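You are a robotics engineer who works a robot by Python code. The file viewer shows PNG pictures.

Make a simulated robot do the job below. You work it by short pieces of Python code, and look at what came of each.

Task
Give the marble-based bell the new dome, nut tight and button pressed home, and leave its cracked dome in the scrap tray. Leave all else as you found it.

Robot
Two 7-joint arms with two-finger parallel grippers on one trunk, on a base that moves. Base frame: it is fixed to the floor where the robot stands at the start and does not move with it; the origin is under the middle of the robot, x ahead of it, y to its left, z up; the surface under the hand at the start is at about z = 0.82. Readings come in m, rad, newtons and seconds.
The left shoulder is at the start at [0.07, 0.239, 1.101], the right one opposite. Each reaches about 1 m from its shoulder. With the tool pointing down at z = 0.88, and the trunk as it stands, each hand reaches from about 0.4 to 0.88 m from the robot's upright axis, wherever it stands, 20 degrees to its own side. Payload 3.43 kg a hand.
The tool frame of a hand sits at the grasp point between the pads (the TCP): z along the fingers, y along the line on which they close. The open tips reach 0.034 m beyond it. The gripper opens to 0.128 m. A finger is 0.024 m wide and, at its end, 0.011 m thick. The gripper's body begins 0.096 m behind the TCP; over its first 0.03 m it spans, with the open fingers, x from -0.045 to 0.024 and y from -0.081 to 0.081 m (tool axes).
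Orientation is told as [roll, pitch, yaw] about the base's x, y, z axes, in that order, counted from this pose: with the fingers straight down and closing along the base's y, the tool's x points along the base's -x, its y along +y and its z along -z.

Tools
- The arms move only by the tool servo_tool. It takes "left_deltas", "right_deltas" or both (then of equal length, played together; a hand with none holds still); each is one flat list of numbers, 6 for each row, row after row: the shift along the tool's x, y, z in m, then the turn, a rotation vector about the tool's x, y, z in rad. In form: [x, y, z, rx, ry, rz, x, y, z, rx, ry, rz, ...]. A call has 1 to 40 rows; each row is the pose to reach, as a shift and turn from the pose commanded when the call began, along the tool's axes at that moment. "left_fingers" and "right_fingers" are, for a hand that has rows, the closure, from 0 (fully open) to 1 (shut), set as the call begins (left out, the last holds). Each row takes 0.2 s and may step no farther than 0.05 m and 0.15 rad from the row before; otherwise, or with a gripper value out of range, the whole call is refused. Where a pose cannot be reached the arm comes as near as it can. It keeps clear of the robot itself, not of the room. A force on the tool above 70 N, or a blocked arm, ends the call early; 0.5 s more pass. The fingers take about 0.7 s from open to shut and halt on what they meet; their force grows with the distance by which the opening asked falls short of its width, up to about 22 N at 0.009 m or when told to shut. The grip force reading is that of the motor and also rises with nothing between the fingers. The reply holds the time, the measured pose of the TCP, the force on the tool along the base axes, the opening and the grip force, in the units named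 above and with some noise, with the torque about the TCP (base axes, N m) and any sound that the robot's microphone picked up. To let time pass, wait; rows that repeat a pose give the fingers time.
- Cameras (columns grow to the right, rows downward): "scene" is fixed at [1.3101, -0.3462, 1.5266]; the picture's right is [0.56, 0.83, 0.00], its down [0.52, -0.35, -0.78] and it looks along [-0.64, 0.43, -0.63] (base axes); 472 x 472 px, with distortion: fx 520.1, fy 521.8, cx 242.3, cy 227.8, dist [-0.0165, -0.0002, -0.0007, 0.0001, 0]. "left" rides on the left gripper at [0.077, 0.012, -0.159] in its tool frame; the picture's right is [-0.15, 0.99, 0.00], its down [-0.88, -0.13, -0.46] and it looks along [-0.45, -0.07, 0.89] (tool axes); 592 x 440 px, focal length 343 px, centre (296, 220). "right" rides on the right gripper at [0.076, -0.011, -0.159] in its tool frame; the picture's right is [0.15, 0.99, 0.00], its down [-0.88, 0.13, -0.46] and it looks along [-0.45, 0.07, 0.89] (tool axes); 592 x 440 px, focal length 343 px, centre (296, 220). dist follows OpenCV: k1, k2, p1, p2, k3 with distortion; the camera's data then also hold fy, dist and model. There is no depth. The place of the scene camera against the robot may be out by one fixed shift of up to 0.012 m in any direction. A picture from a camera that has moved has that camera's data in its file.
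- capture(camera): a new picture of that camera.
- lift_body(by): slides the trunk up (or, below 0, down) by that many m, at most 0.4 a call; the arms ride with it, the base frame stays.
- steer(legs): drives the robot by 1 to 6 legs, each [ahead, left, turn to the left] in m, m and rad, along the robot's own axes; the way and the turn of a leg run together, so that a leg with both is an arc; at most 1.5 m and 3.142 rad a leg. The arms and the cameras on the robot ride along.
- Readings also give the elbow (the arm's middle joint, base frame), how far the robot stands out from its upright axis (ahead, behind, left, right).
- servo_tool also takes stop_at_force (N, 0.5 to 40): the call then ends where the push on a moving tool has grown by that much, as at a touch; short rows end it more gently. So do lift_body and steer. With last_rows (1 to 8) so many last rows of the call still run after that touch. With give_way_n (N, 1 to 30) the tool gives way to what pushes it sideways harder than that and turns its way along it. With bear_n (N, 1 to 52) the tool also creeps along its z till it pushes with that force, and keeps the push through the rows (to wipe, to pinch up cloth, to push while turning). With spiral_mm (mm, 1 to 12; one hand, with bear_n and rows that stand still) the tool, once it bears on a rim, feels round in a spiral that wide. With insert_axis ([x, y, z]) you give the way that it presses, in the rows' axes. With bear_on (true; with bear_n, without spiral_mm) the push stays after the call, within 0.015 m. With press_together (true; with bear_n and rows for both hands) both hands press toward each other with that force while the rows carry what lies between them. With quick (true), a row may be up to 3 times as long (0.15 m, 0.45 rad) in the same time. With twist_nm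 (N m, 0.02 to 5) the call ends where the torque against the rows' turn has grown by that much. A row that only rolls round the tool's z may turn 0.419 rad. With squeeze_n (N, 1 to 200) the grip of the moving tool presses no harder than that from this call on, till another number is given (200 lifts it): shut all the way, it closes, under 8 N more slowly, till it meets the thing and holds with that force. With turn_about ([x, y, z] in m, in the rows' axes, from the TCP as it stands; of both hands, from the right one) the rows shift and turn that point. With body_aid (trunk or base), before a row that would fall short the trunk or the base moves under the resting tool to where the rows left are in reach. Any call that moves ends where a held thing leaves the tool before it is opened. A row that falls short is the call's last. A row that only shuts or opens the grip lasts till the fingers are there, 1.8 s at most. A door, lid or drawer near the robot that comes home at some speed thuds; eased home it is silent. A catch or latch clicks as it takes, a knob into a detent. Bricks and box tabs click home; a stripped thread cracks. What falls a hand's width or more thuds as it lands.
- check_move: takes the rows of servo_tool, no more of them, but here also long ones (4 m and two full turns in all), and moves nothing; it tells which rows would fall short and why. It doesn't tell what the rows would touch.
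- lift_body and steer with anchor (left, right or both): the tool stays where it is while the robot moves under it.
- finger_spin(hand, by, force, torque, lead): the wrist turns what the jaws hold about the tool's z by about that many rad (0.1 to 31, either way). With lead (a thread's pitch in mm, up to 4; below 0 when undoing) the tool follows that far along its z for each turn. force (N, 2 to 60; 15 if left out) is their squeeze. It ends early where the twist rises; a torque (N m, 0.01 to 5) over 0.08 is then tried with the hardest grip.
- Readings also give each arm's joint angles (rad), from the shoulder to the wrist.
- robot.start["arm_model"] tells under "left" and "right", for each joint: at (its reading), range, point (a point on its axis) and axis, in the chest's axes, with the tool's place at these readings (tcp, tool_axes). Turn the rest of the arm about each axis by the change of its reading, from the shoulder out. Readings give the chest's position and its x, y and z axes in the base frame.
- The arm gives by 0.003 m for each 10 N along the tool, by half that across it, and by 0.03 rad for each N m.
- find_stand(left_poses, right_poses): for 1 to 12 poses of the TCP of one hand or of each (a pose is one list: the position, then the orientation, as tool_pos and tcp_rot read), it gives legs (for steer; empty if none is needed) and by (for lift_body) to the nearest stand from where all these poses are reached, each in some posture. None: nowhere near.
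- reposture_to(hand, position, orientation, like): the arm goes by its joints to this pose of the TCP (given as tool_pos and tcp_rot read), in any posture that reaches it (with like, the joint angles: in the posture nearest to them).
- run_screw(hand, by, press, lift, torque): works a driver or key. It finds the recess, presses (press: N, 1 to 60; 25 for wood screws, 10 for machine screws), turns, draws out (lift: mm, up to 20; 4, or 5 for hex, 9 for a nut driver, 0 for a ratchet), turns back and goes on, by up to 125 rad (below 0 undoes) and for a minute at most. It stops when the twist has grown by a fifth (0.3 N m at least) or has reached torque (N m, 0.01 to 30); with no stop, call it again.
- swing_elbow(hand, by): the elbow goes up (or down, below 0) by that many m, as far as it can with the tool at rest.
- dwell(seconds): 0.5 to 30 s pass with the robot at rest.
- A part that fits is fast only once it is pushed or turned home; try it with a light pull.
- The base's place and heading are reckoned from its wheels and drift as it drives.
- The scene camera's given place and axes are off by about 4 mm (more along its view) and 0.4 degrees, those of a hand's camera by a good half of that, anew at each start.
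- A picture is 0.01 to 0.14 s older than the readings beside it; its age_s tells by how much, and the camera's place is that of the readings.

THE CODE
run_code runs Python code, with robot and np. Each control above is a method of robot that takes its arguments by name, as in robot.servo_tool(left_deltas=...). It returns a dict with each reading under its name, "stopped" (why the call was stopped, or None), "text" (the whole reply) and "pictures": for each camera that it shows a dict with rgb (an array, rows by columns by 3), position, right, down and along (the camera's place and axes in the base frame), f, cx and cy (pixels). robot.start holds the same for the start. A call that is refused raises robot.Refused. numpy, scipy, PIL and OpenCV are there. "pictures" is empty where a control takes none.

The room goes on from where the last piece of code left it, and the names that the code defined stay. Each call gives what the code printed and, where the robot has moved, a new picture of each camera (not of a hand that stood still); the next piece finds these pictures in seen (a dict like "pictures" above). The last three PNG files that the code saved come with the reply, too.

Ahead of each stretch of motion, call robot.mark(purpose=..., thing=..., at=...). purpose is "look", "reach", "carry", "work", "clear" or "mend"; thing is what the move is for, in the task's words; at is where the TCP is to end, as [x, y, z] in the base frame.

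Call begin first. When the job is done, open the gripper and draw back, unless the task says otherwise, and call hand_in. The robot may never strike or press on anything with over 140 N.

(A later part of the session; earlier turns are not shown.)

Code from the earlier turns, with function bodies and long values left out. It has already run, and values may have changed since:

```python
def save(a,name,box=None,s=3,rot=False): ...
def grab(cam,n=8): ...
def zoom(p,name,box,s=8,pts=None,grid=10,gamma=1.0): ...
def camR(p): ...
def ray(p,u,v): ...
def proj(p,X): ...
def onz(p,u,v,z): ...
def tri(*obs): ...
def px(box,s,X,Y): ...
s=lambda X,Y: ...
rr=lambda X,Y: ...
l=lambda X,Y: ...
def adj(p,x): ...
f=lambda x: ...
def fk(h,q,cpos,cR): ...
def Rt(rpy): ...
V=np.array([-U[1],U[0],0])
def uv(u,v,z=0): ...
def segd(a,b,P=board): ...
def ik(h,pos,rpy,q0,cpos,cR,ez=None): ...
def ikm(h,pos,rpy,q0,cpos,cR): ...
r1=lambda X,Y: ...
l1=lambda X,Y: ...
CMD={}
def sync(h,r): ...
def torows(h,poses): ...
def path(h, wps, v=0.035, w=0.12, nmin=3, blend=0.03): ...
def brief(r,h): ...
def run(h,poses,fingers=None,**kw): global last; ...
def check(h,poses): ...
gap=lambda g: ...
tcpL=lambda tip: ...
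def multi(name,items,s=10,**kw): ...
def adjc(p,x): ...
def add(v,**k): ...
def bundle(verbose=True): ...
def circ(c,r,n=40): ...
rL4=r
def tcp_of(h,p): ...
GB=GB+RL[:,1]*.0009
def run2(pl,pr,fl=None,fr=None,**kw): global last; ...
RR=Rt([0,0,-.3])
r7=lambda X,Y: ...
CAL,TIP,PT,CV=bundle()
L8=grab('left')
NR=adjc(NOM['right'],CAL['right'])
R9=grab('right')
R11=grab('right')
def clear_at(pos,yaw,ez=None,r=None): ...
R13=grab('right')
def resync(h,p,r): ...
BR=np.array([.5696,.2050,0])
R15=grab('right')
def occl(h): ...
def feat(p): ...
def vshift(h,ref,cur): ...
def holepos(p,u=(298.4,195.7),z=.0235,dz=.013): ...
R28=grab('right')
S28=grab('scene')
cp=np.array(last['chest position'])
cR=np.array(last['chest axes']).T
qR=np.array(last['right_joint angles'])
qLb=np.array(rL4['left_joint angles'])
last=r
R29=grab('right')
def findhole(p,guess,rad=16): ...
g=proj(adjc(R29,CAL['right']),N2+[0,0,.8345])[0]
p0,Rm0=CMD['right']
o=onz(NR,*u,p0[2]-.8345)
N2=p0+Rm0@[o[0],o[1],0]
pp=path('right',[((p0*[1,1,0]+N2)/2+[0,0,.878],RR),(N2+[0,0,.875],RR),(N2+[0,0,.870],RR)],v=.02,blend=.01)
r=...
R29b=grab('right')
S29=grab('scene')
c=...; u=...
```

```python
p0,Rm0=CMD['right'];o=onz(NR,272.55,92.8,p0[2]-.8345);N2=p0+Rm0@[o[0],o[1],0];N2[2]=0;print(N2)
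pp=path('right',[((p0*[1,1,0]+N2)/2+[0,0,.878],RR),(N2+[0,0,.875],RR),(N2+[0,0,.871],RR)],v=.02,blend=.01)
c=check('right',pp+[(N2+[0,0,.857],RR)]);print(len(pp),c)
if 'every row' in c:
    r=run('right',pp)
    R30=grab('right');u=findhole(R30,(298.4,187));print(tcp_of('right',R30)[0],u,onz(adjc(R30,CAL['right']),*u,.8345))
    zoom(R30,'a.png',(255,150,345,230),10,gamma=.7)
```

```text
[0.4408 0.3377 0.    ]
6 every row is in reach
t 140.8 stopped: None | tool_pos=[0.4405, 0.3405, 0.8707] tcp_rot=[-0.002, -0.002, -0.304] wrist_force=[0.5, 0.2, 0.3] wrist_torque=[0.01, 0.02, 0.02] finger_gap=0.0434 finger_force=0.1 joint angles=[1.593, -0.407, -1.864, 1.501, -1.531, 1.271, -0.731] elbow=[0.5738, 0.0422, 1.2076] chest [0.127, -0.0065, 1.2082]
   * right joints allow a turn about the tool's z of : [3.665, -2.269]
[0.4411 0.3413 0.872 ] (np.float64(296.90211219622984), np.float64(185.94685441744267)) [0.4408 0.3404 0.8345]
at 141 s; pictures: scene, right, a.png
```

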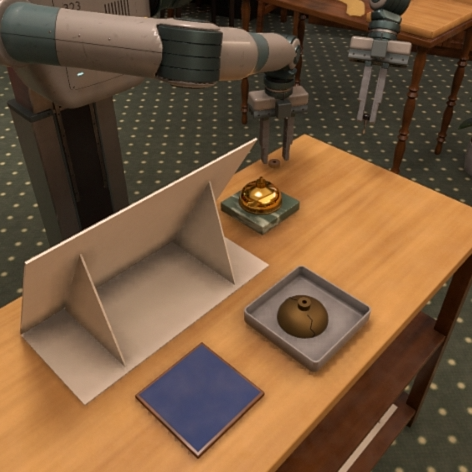

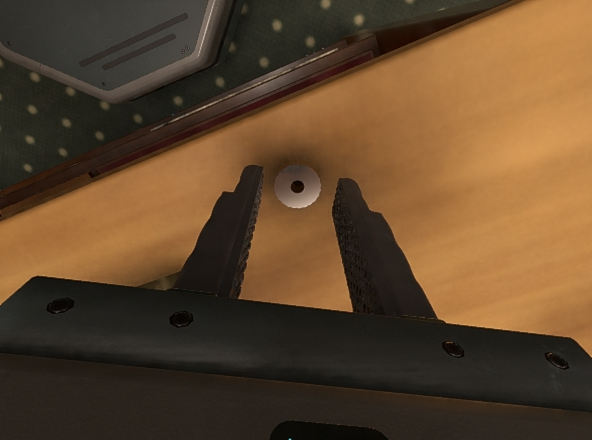

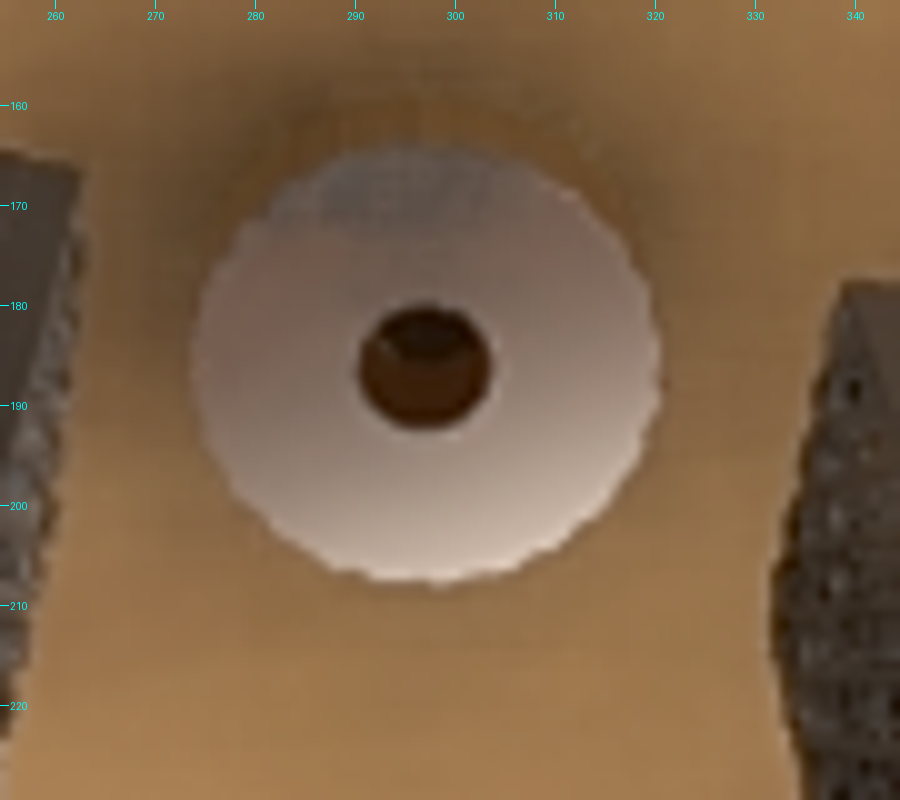

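```python
CMD['right']=(np.array([.4408,.3409,.8713]),Rt([-.002,-.002,-.303]))
p0,Rm0=CMD['right'];o=onz(NR,296.95,186.1,.0368);print(o)
robot.mark(purpose="reach",thing="nut",at=[.4406,.3402,.8578])
g=p0+Rm0@[o[0],o[1],.0135]
r=run('right',path('right',[(g,RR)],v=.006),fingers=gap(.038),stop_at_force=4)
R31=grab('right');print(findhole(R31,(298.4,195)))
r=run('right',[CMD['right']],fingers=1,squeeze_n=18)
R32=grab('right');L32=grab('left');print(findhole(R32,(298.4,195)),findhole(R13,(298.4,195)),tcp_of('right',R32)[0])
multi('a.png',[(R13,(255,150,345,230)),(R32,(255,150,345,230))],9,gamma=.7);zoom(L32,'b.png',(20,70,130,170),8,gamma=.6)
```

```text
[ 0.0002 -0.0009  0.0368]
t 142.2 stopped: None | tool_pos=[0.4396, 0.3395, 0.8581] tcp_rot=[-0.004, -0.002, -0.304] wrist_force=[-0.6, 0.4, 0.5] wrist_torque=[0.0, -0.03, 0.0] finger_gap=0.0376 finger_force=0.0 joint angles=[1.573, -0.41, -1.885, 1.491, -1.545, 1.257, -0.733] elbow=[0.5729, 0.043, 1.1994] chest [0.1269, -0.0066, 1.2083]
   * right joints allow a turn about the tool's z of : [3.665, -2.269]
(np.float64(297.5155015197568), np.float64(194.32781155015198))
t 143.0 stopped: None | tool_pos=[0.4391, 0.3388, 0.8568] tcp_rot=[0.003, -0.002, -0.3] wrist_force=[0.2, -0.9, 0.1] wrist_torque=[-0.01, 0.04, -0.02] finger_gap=0.0276 finger_force=16.6 joint angles=[1.574, -0.408, -1.887, 1.497, -1.55, 1.253, -0.73] elbow=[0.5738, 0.0433, 1.1998] chest [0.1269, -0.0067, 1.2083]
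   * left_mean force : [0.18, 0.0, -0.1]
   * right_mean force : [0.09, 0.35, 0.02]
   * right joints allow a turn about the tool's z of : [3.665, -2.269]
(np.float64(298.09317719965395), np.float64(194.57576306311745)) (np.float64(298.0874361779723), np.float64(195.46900072939462)) [0.4406 0.3388 0.8574]
at 143 s; pictures: scene, right, a.png, b.png
```

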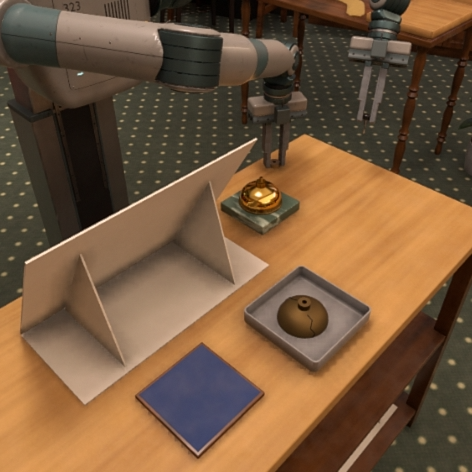

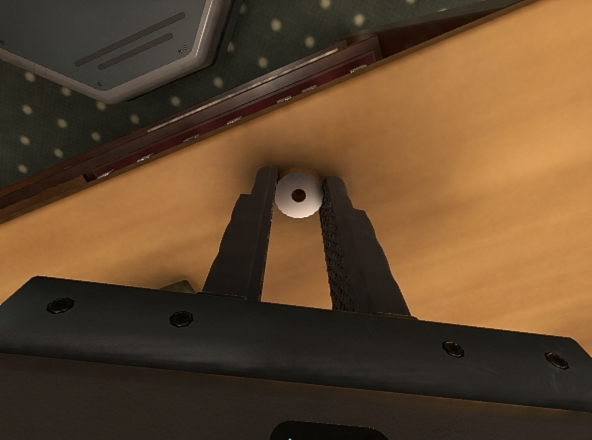

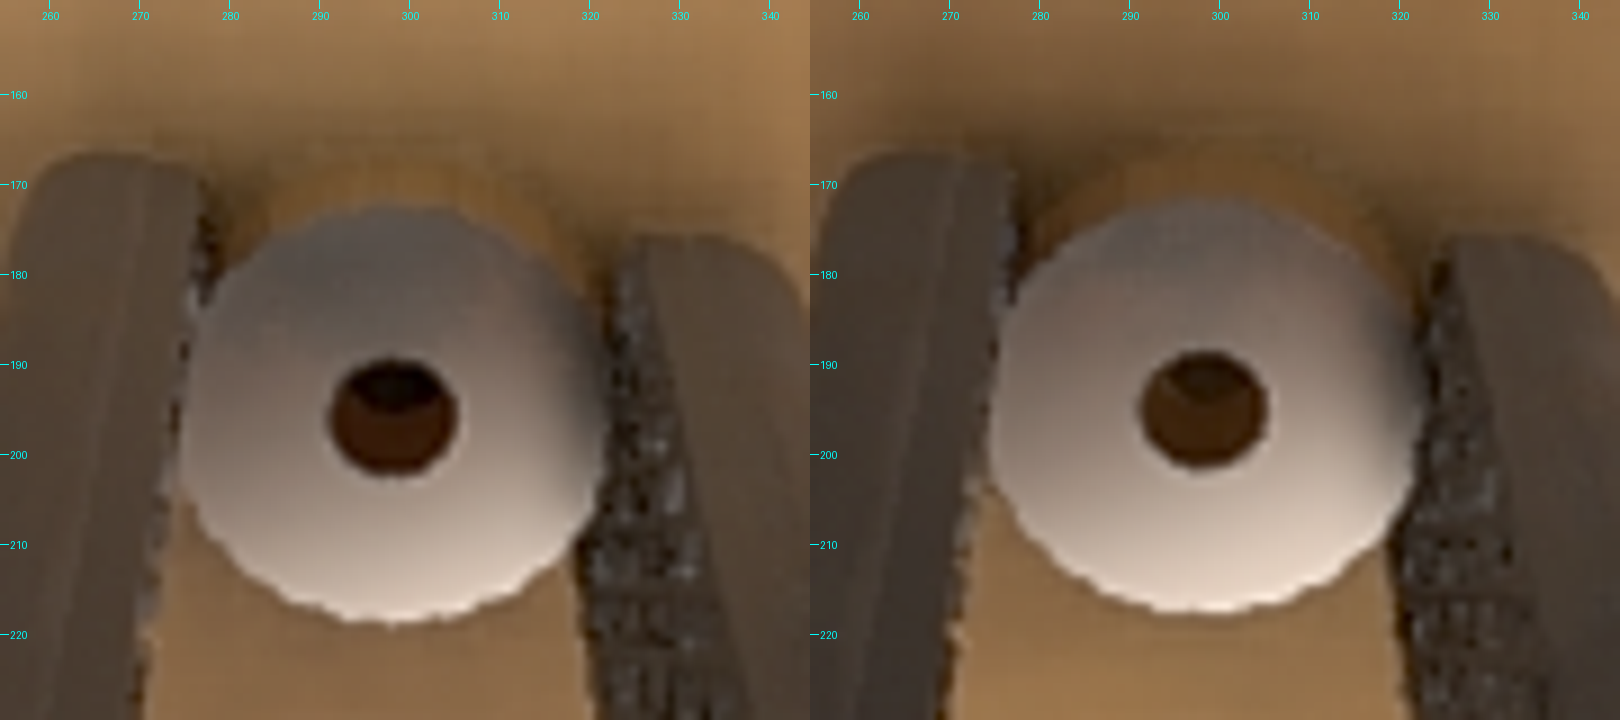

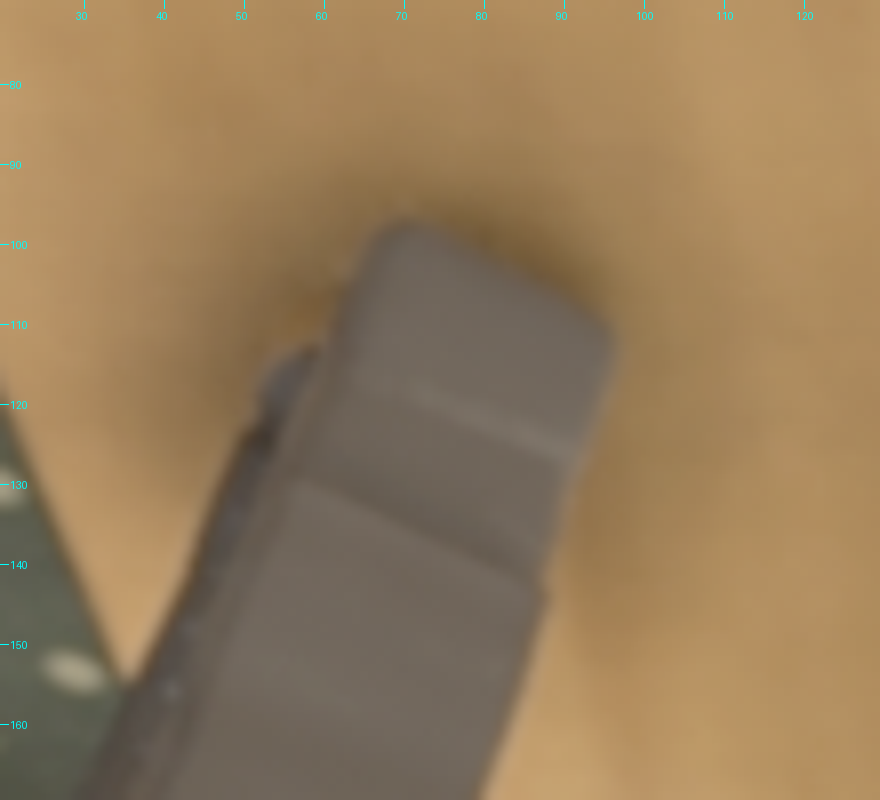

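```python
CMD['right']=(np.array([.4400,.3390,.8574]),Rt([.0,-.002,-.301]))
robot.mark(purpose="carry",thing="nut",at=[.5696,.205,.94])
pp=path('right',[(np.array([.452,.328,.93]),RR),(BR+.042*V+[-.03,.025,.962],RR),(BR+.042*V+[0,0,.962],RR)],v=.028,blend=.025)
print(len(pp),check('right',pp))
r=run('right',pp)
r=robot.steer(legs=[[0,-0.042,0]]);last=r;brief(r,'right');print(r['robot x, y, heading'])
R33=grab('right');L33=grab('left');resync('right',R33,r)
UN=(298.2,194.8)
print(CMD['right'][0],vshift('right',R15,R33),holepos(R33,UN,.0233,.012))
zoom(R33,'a.png',(255,140,345,230),10,gamma=.7);zoom(L33,'b.png',(110,150,245,335),6,gamma=.6)
```

```text
10 every row is in reach
t 145.5 stopped: None | tool_pos=[0.5612, 0.246, 0.9606] tcp_rot=[-0.002, 0.009, -0.293] wrist_force=[-0.2, 0.1, -0.5] wrist_torque=[0.0, 0.03, 0.03] finger_gap=0.0273 finger_force=16.5 joint angles=[1.716, -0.077, -1.754, 1.656, -1.436, 1.361, -0.935] elbow=[0.6379, -0.0779, 1.2673] chest [0.1261, -0.0073, 1.2084]
   * right joints allow a turn about the tool's z of : [4.189, -1.92]
t 147.2 stopped: None | tool_pos=[0.569, 0.2061, 0.9613] tcp_rot=[0.002, 0.003, -0.293] wrist_force=[-0.2, 0.1, -1.0] wrist_torque=[0.0, -0.02, -0.03] finger_gap=0.0273 finger_force=17.3 joint angles=[1.717, -0.075, -1.754, 1.663, -1.443, 1.358, -0.929] elbow=[0.6475, -0.121, 1.2655] chest [0.1351, -0.0462, 1.2084]
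[0.1322, -0.0472, 0.211]
[0.5685 0.2064 0.9614] [-0.0017 -0.0012  0.    ] [0.5694 0.2079 0.9263]
at 147 s; pictures: scene, right, left, a.png, b.png
```

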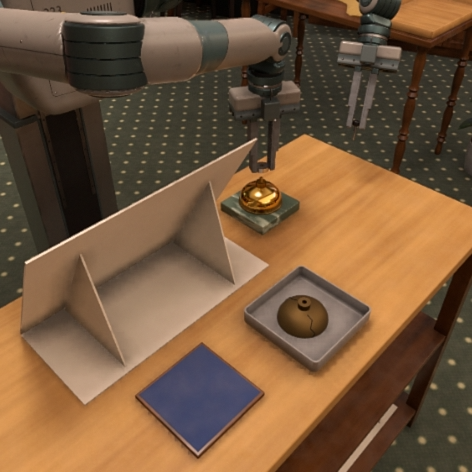

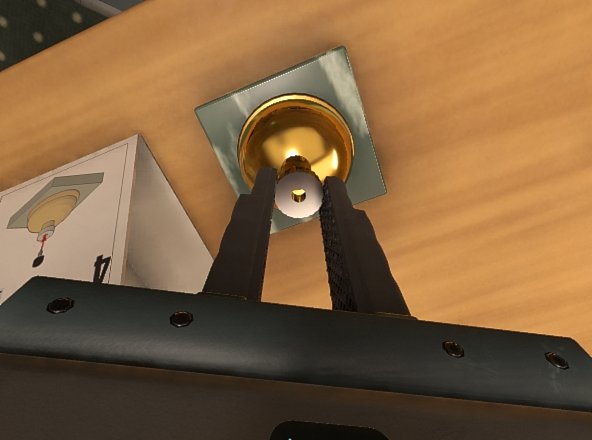

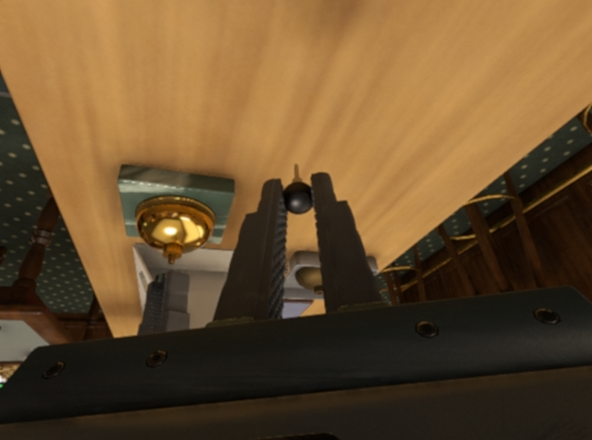

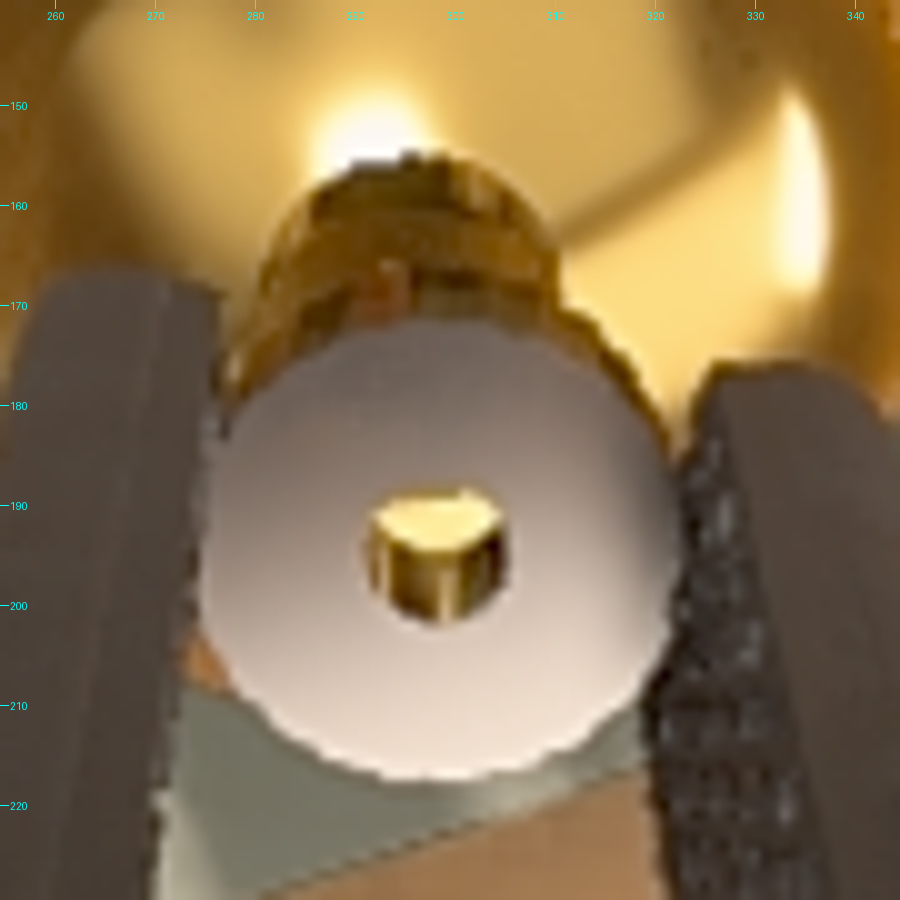

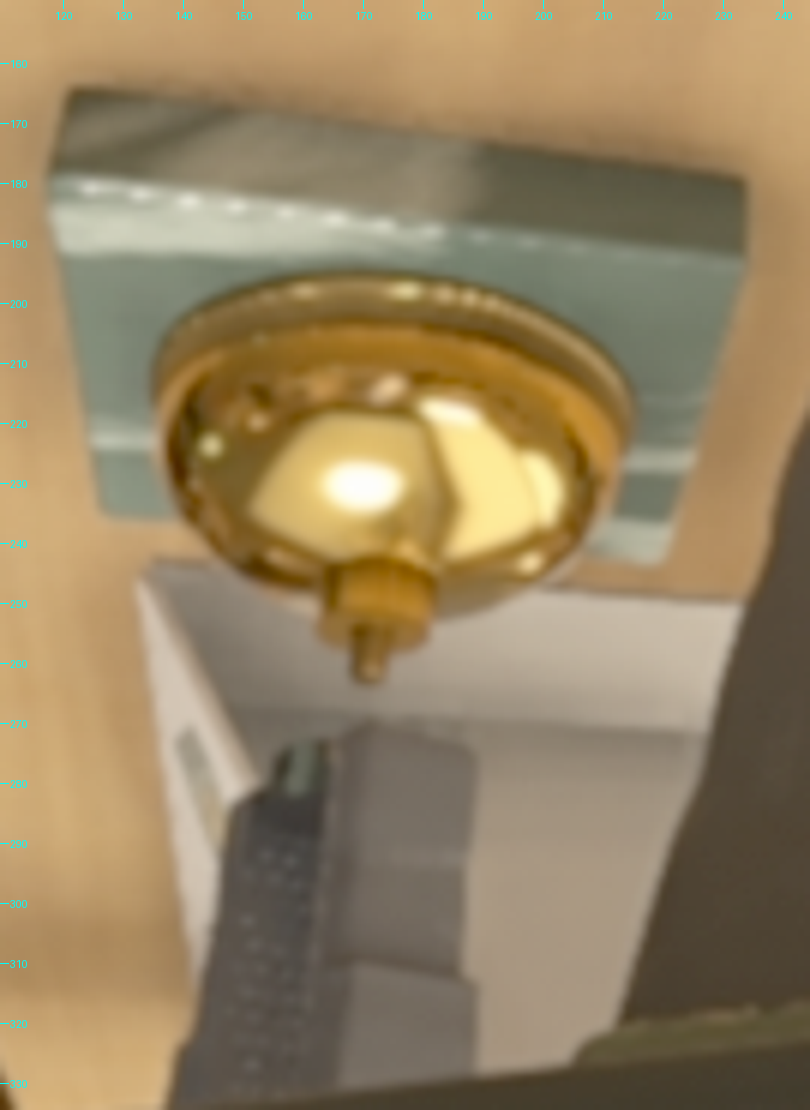

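```python
POST=np.array([.5708,.2062,.9085])
p0,Rm0=CMD['right'];d=POST-holepos(R33,UN,.0233,.012)+[0,0,.002]
r=run('right',path('right',[(p0+d,Rm0)],v=.008))
R34=grab('right');L34=grab('left');print(holepos(R34,UN,.0233,.012))
print('post expected px if coaxial',proj(NR,onz(NR,*UN,.0233)+[0,0,.014]))
zoom(R34,'a.png',(268,155,330,225),13,gamma=.7);zoom(L34,'b.png',(135,225,210,300),10,gamma=.6)
```

```text
t 148.4 stopped: None | tool_pos=[0.5693, 0.2037, 0.9461] tcp_rot=[0.004, 0.005, -0.293] wrist_force=[-0.1, 1.0, -0.4] wrist_torque=[-0.01, 0.01, 0.03] finger_gap=0.0273 finger_force=16.8 joint angles=[1.695, -0.073, -1.773, 1.665, -1.466, 1.342, -0.927] elbow=[0.6501, -0.1259, 1.2551] chest [0.1353, -0.0472, 1.2089]
   * right joints allow a turn about the tool's z of : [4.014, -1.92]
[0.5711 0.2052 0.9094]
post expected px if coaxial [[298.0822 186.0517]]
at 148 s; pictures: scene, right, a.png, b.png
```

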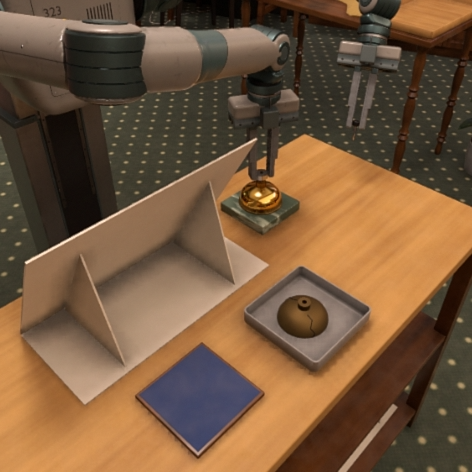

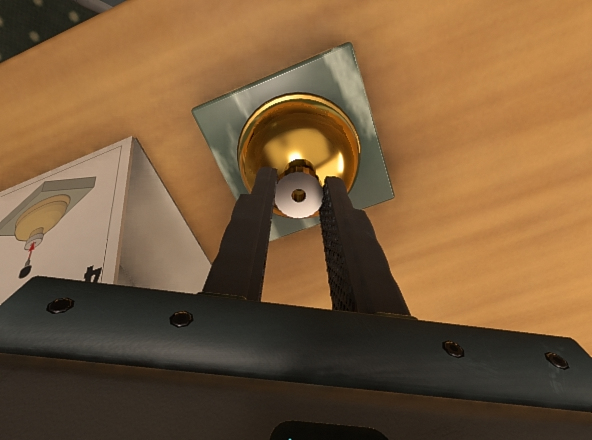

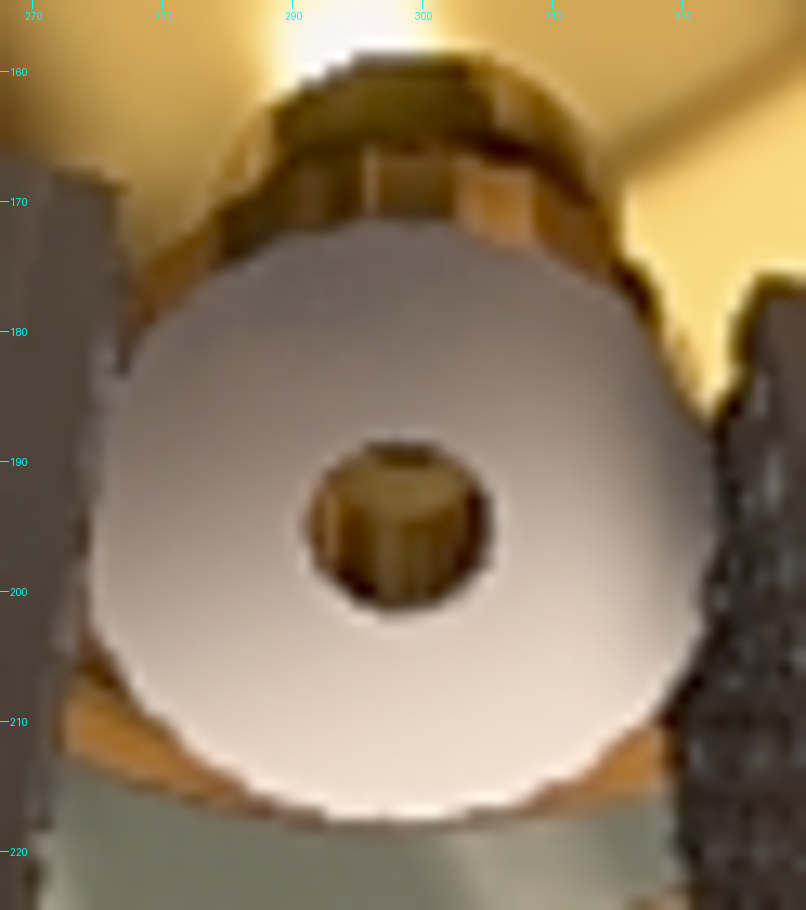

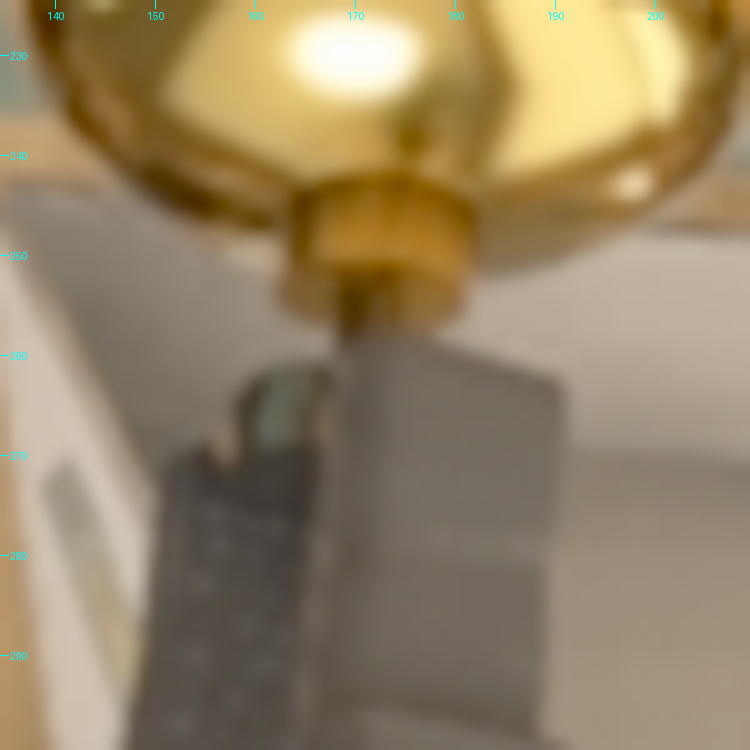

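```python
p0,Rm0=CMD['right'];p1=p0+Rm0@[0,.0005,0]
r=run('right',[(p1-[0,0,z],Rm0) for z in np.arange(.001,.0105,.001)],stop_at_force=4)
R35=grab('right');L35=grab('left');print(holepos(R35,UN,.0233,.012))
zoom(R35,'a.png',(268,155,330,225),13,gamma=.7);multi('b.png',[(L34,(135,225,210,300)),(L35,(135,225,210,300))],10,gamma=.6)
```

```text
t 150.4 stopped: stopped in row 8 (right hand): the force on the tool changed by as much as was asked; the commanded pose now lies on the row's line, as far along as the tool got | tool_pos=[0.569, 0.205, 0.94] tcp_rot=[0.006, 0.007, -0.294] wrist_force=[-1.1, 2.2, 1.1] wrist_torque=[0.05, 0.06, 0.01] finger_gap=0.0272 finger_force=16.6 joint angles=[1.684, -0.073, -1.778, 1.663, -1.477, 1.335, -0.927] elbow=[0.6476, -0.121, 1.2484] chest [0.135, -0.0468, 1.2089]
   * right joints allow a turn about the tool's z of : [4.014, -1.92]
   * stopped in row 8 (right hand) : the force on the tool changed by as much as was asked; the commanded pose now lies on the row's line, as far along as the tool got
[0.5703 0.2062 0.904 ]
at 150 s; pictures: scene, right, a.png, b.png
```

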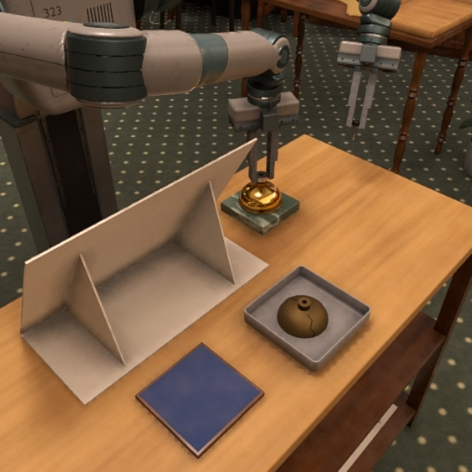

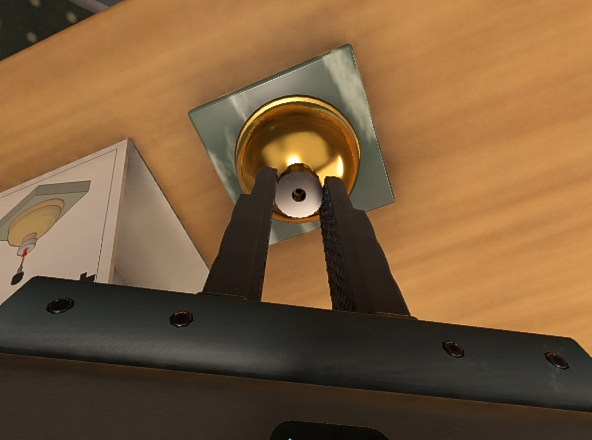

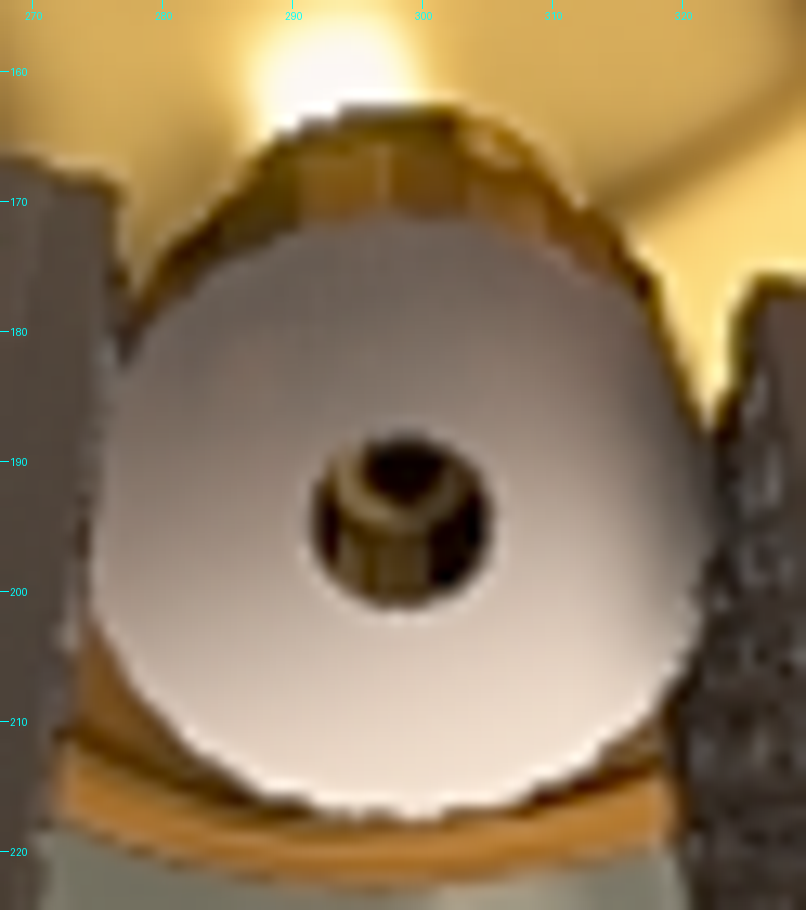

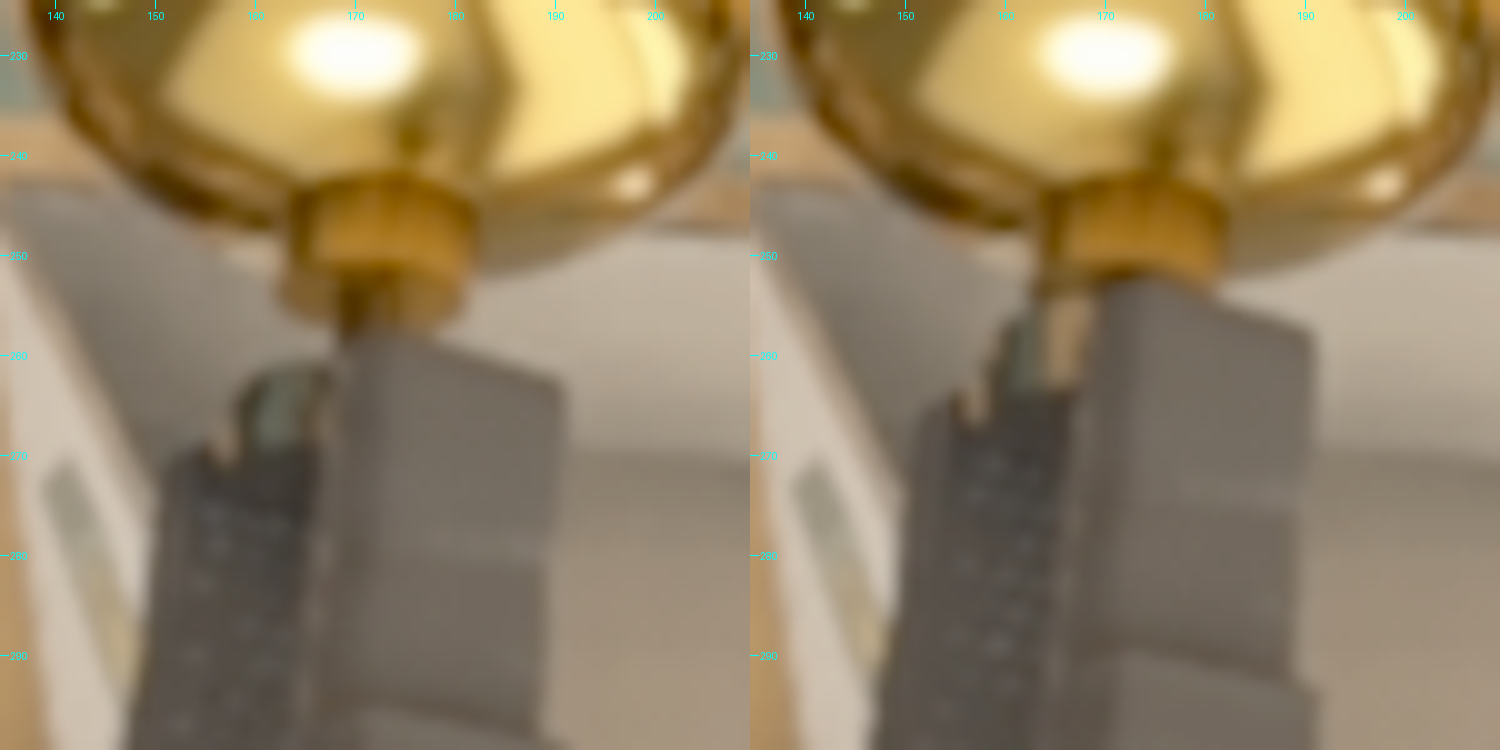

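```python
robot.mark(purpose="work",thing="nut",at=[.569,.205,.9335])
r=robot.finger_spin(hand='right',by=12.5,force=15,lead=1.5);last=r;brief(r,'right')
R36=grab('right');L36=grab('left');S36=grab('scene')
multi('a.png',[(p,(268,160,330,230)) for p in(R35,R36,R11)],s=9,gamma=.7)
multi('b.png',[(p,(110,150,245,300)) for p in(L35,L36)],s=6,gamma=.6)
```

```text
t 176.6 stopped: None | tool_pos=[0.5673, 0.2039, 0.9382] tcp_rot=[-0.018, -0.001, 2.919] wrist_force=[-0.1, 0.1, -0.7] wrist_torque=[0.03, -0.01, -0.01] finger_gap=0.0422 finger_force=0.1 joint angles=[1.599, -0.059, -1.693, 1.676, -1.566, 1.429, 2.164] elbow=[0.6533, -0.1251, 1.2172] chest [0.1349, -0.046, 1.2104]
   * left_mean force : [0.37, 0.32, 0.11]
   * right_mean force : [1.1, -0.41, 0.06]
   * fingers rolled : 12.497
   * strokes : 5
at 177 s; pictures: scene, right, a.png, b.png
```

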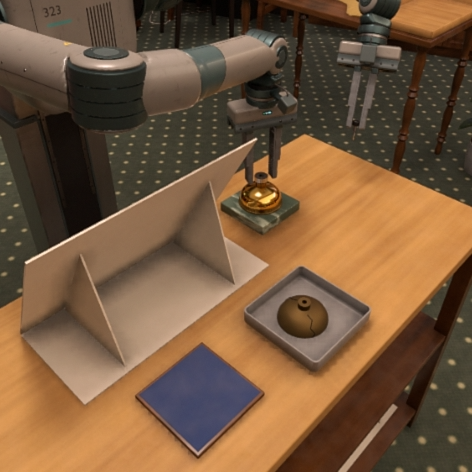

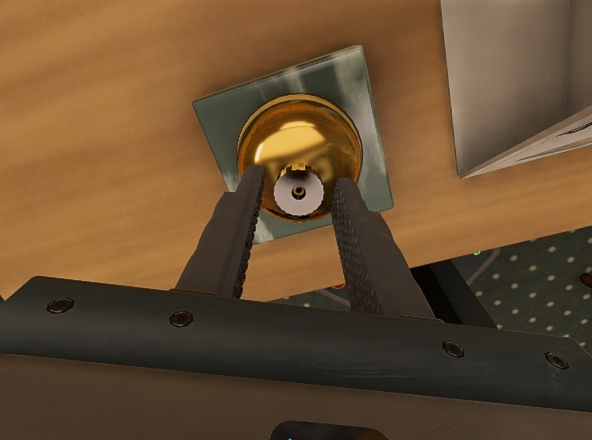

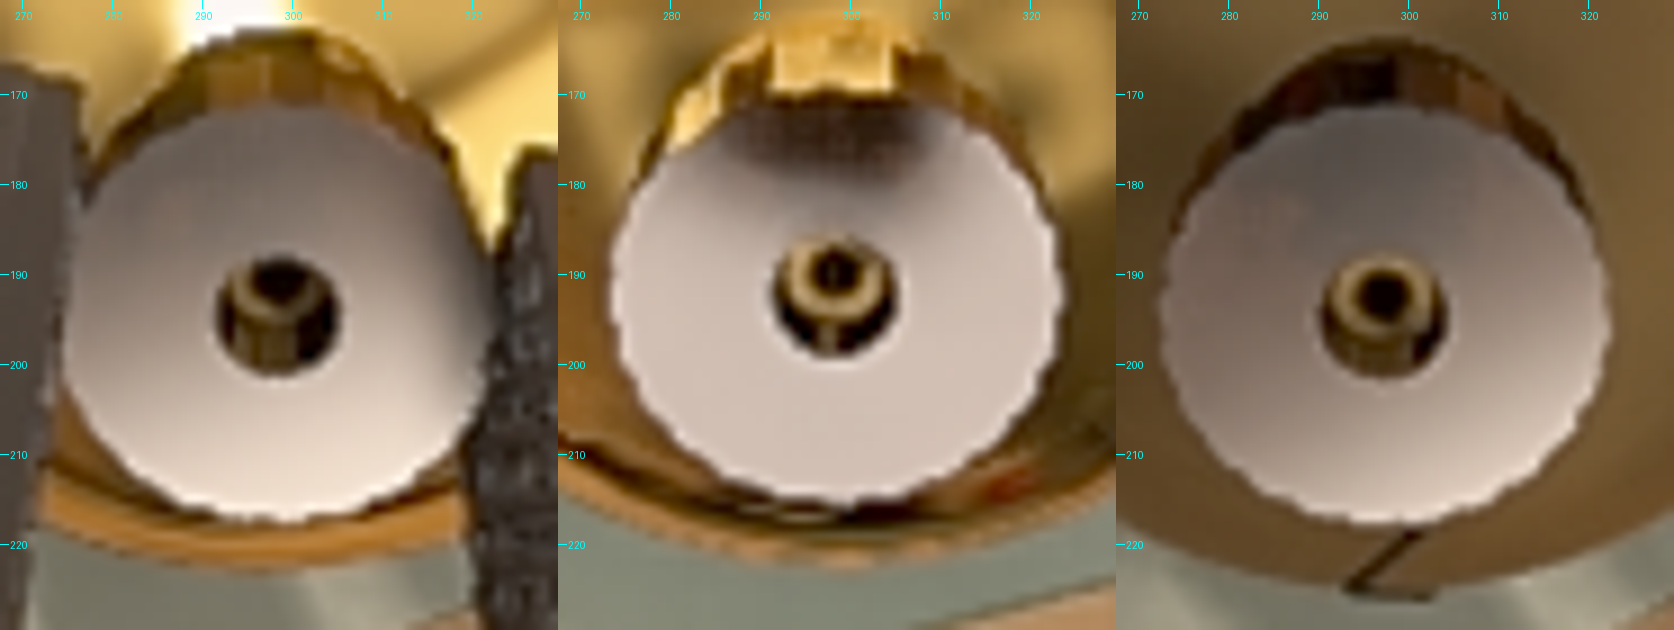

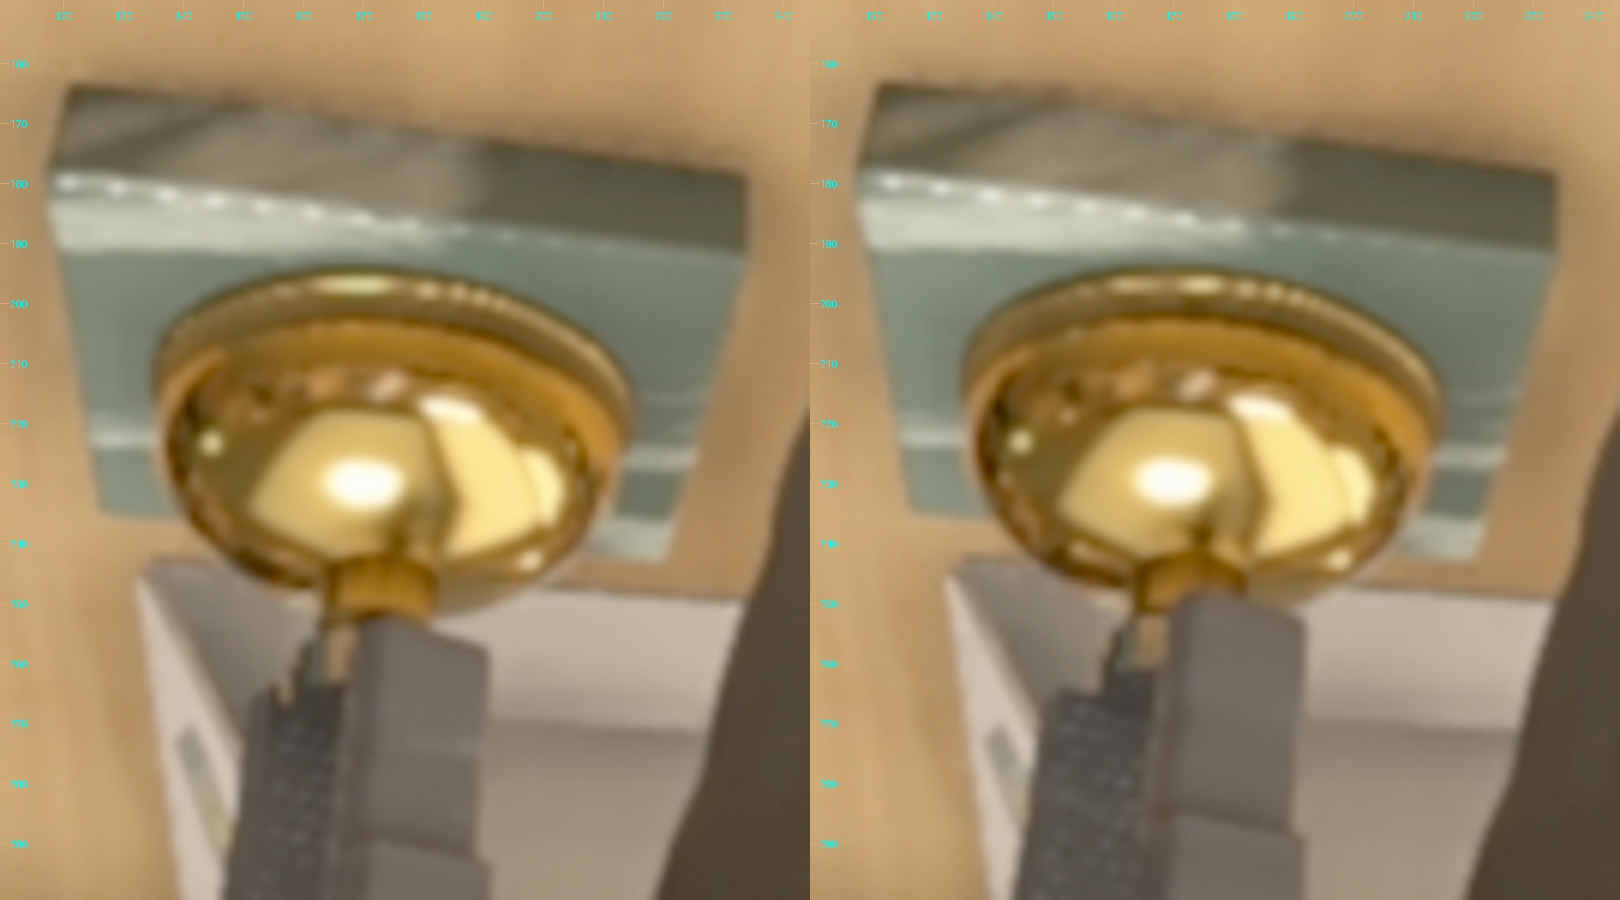

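```python
r=robot.finger_spin(hand='right',by=16,force=15,lead=1.8);last=r;brief(r,'right')
R37=grab('right');L37=grab('left');S37=grab('scene')
multi('a.png',[(p,(268,160,330,230)) for p in(R36,R37,R9)],s=9,gamma=.7)
multi('b.png',[(p,(110,150,245,300)) for p in(L8,L37)],s=6,gamma=.6)
```

```text
t 222.4 stopped: it turns too hard, or the strokes slip, at about 0.42 N m | tool_pos=[0.5687, 0.2045, 0.9349] tcp_rot=[0.01, 0.015, -2.03] wrist_force=[-0.9, 0.1, 0.4] wrist_torque=[0.0, 0.0, 0.05] finger_gap=0.0423 finger_force=0.1 joint angles=[1.536, -0.059, -1.634, 1.676, -1.635, 1.508, 0.836] elbow=[0.656, -0.1268, 1.1918] chest [0.1349, -0.0457, 1.2104]
   * left_mean force : [0.07, 0.36, 0.14]
   * right_mean force : [-0.24, -0.55, 0.14]
   * fingers rolled : 14.347
   * strokes : 8
at 222 s; pictures: scene, right, a.png, b.png
```

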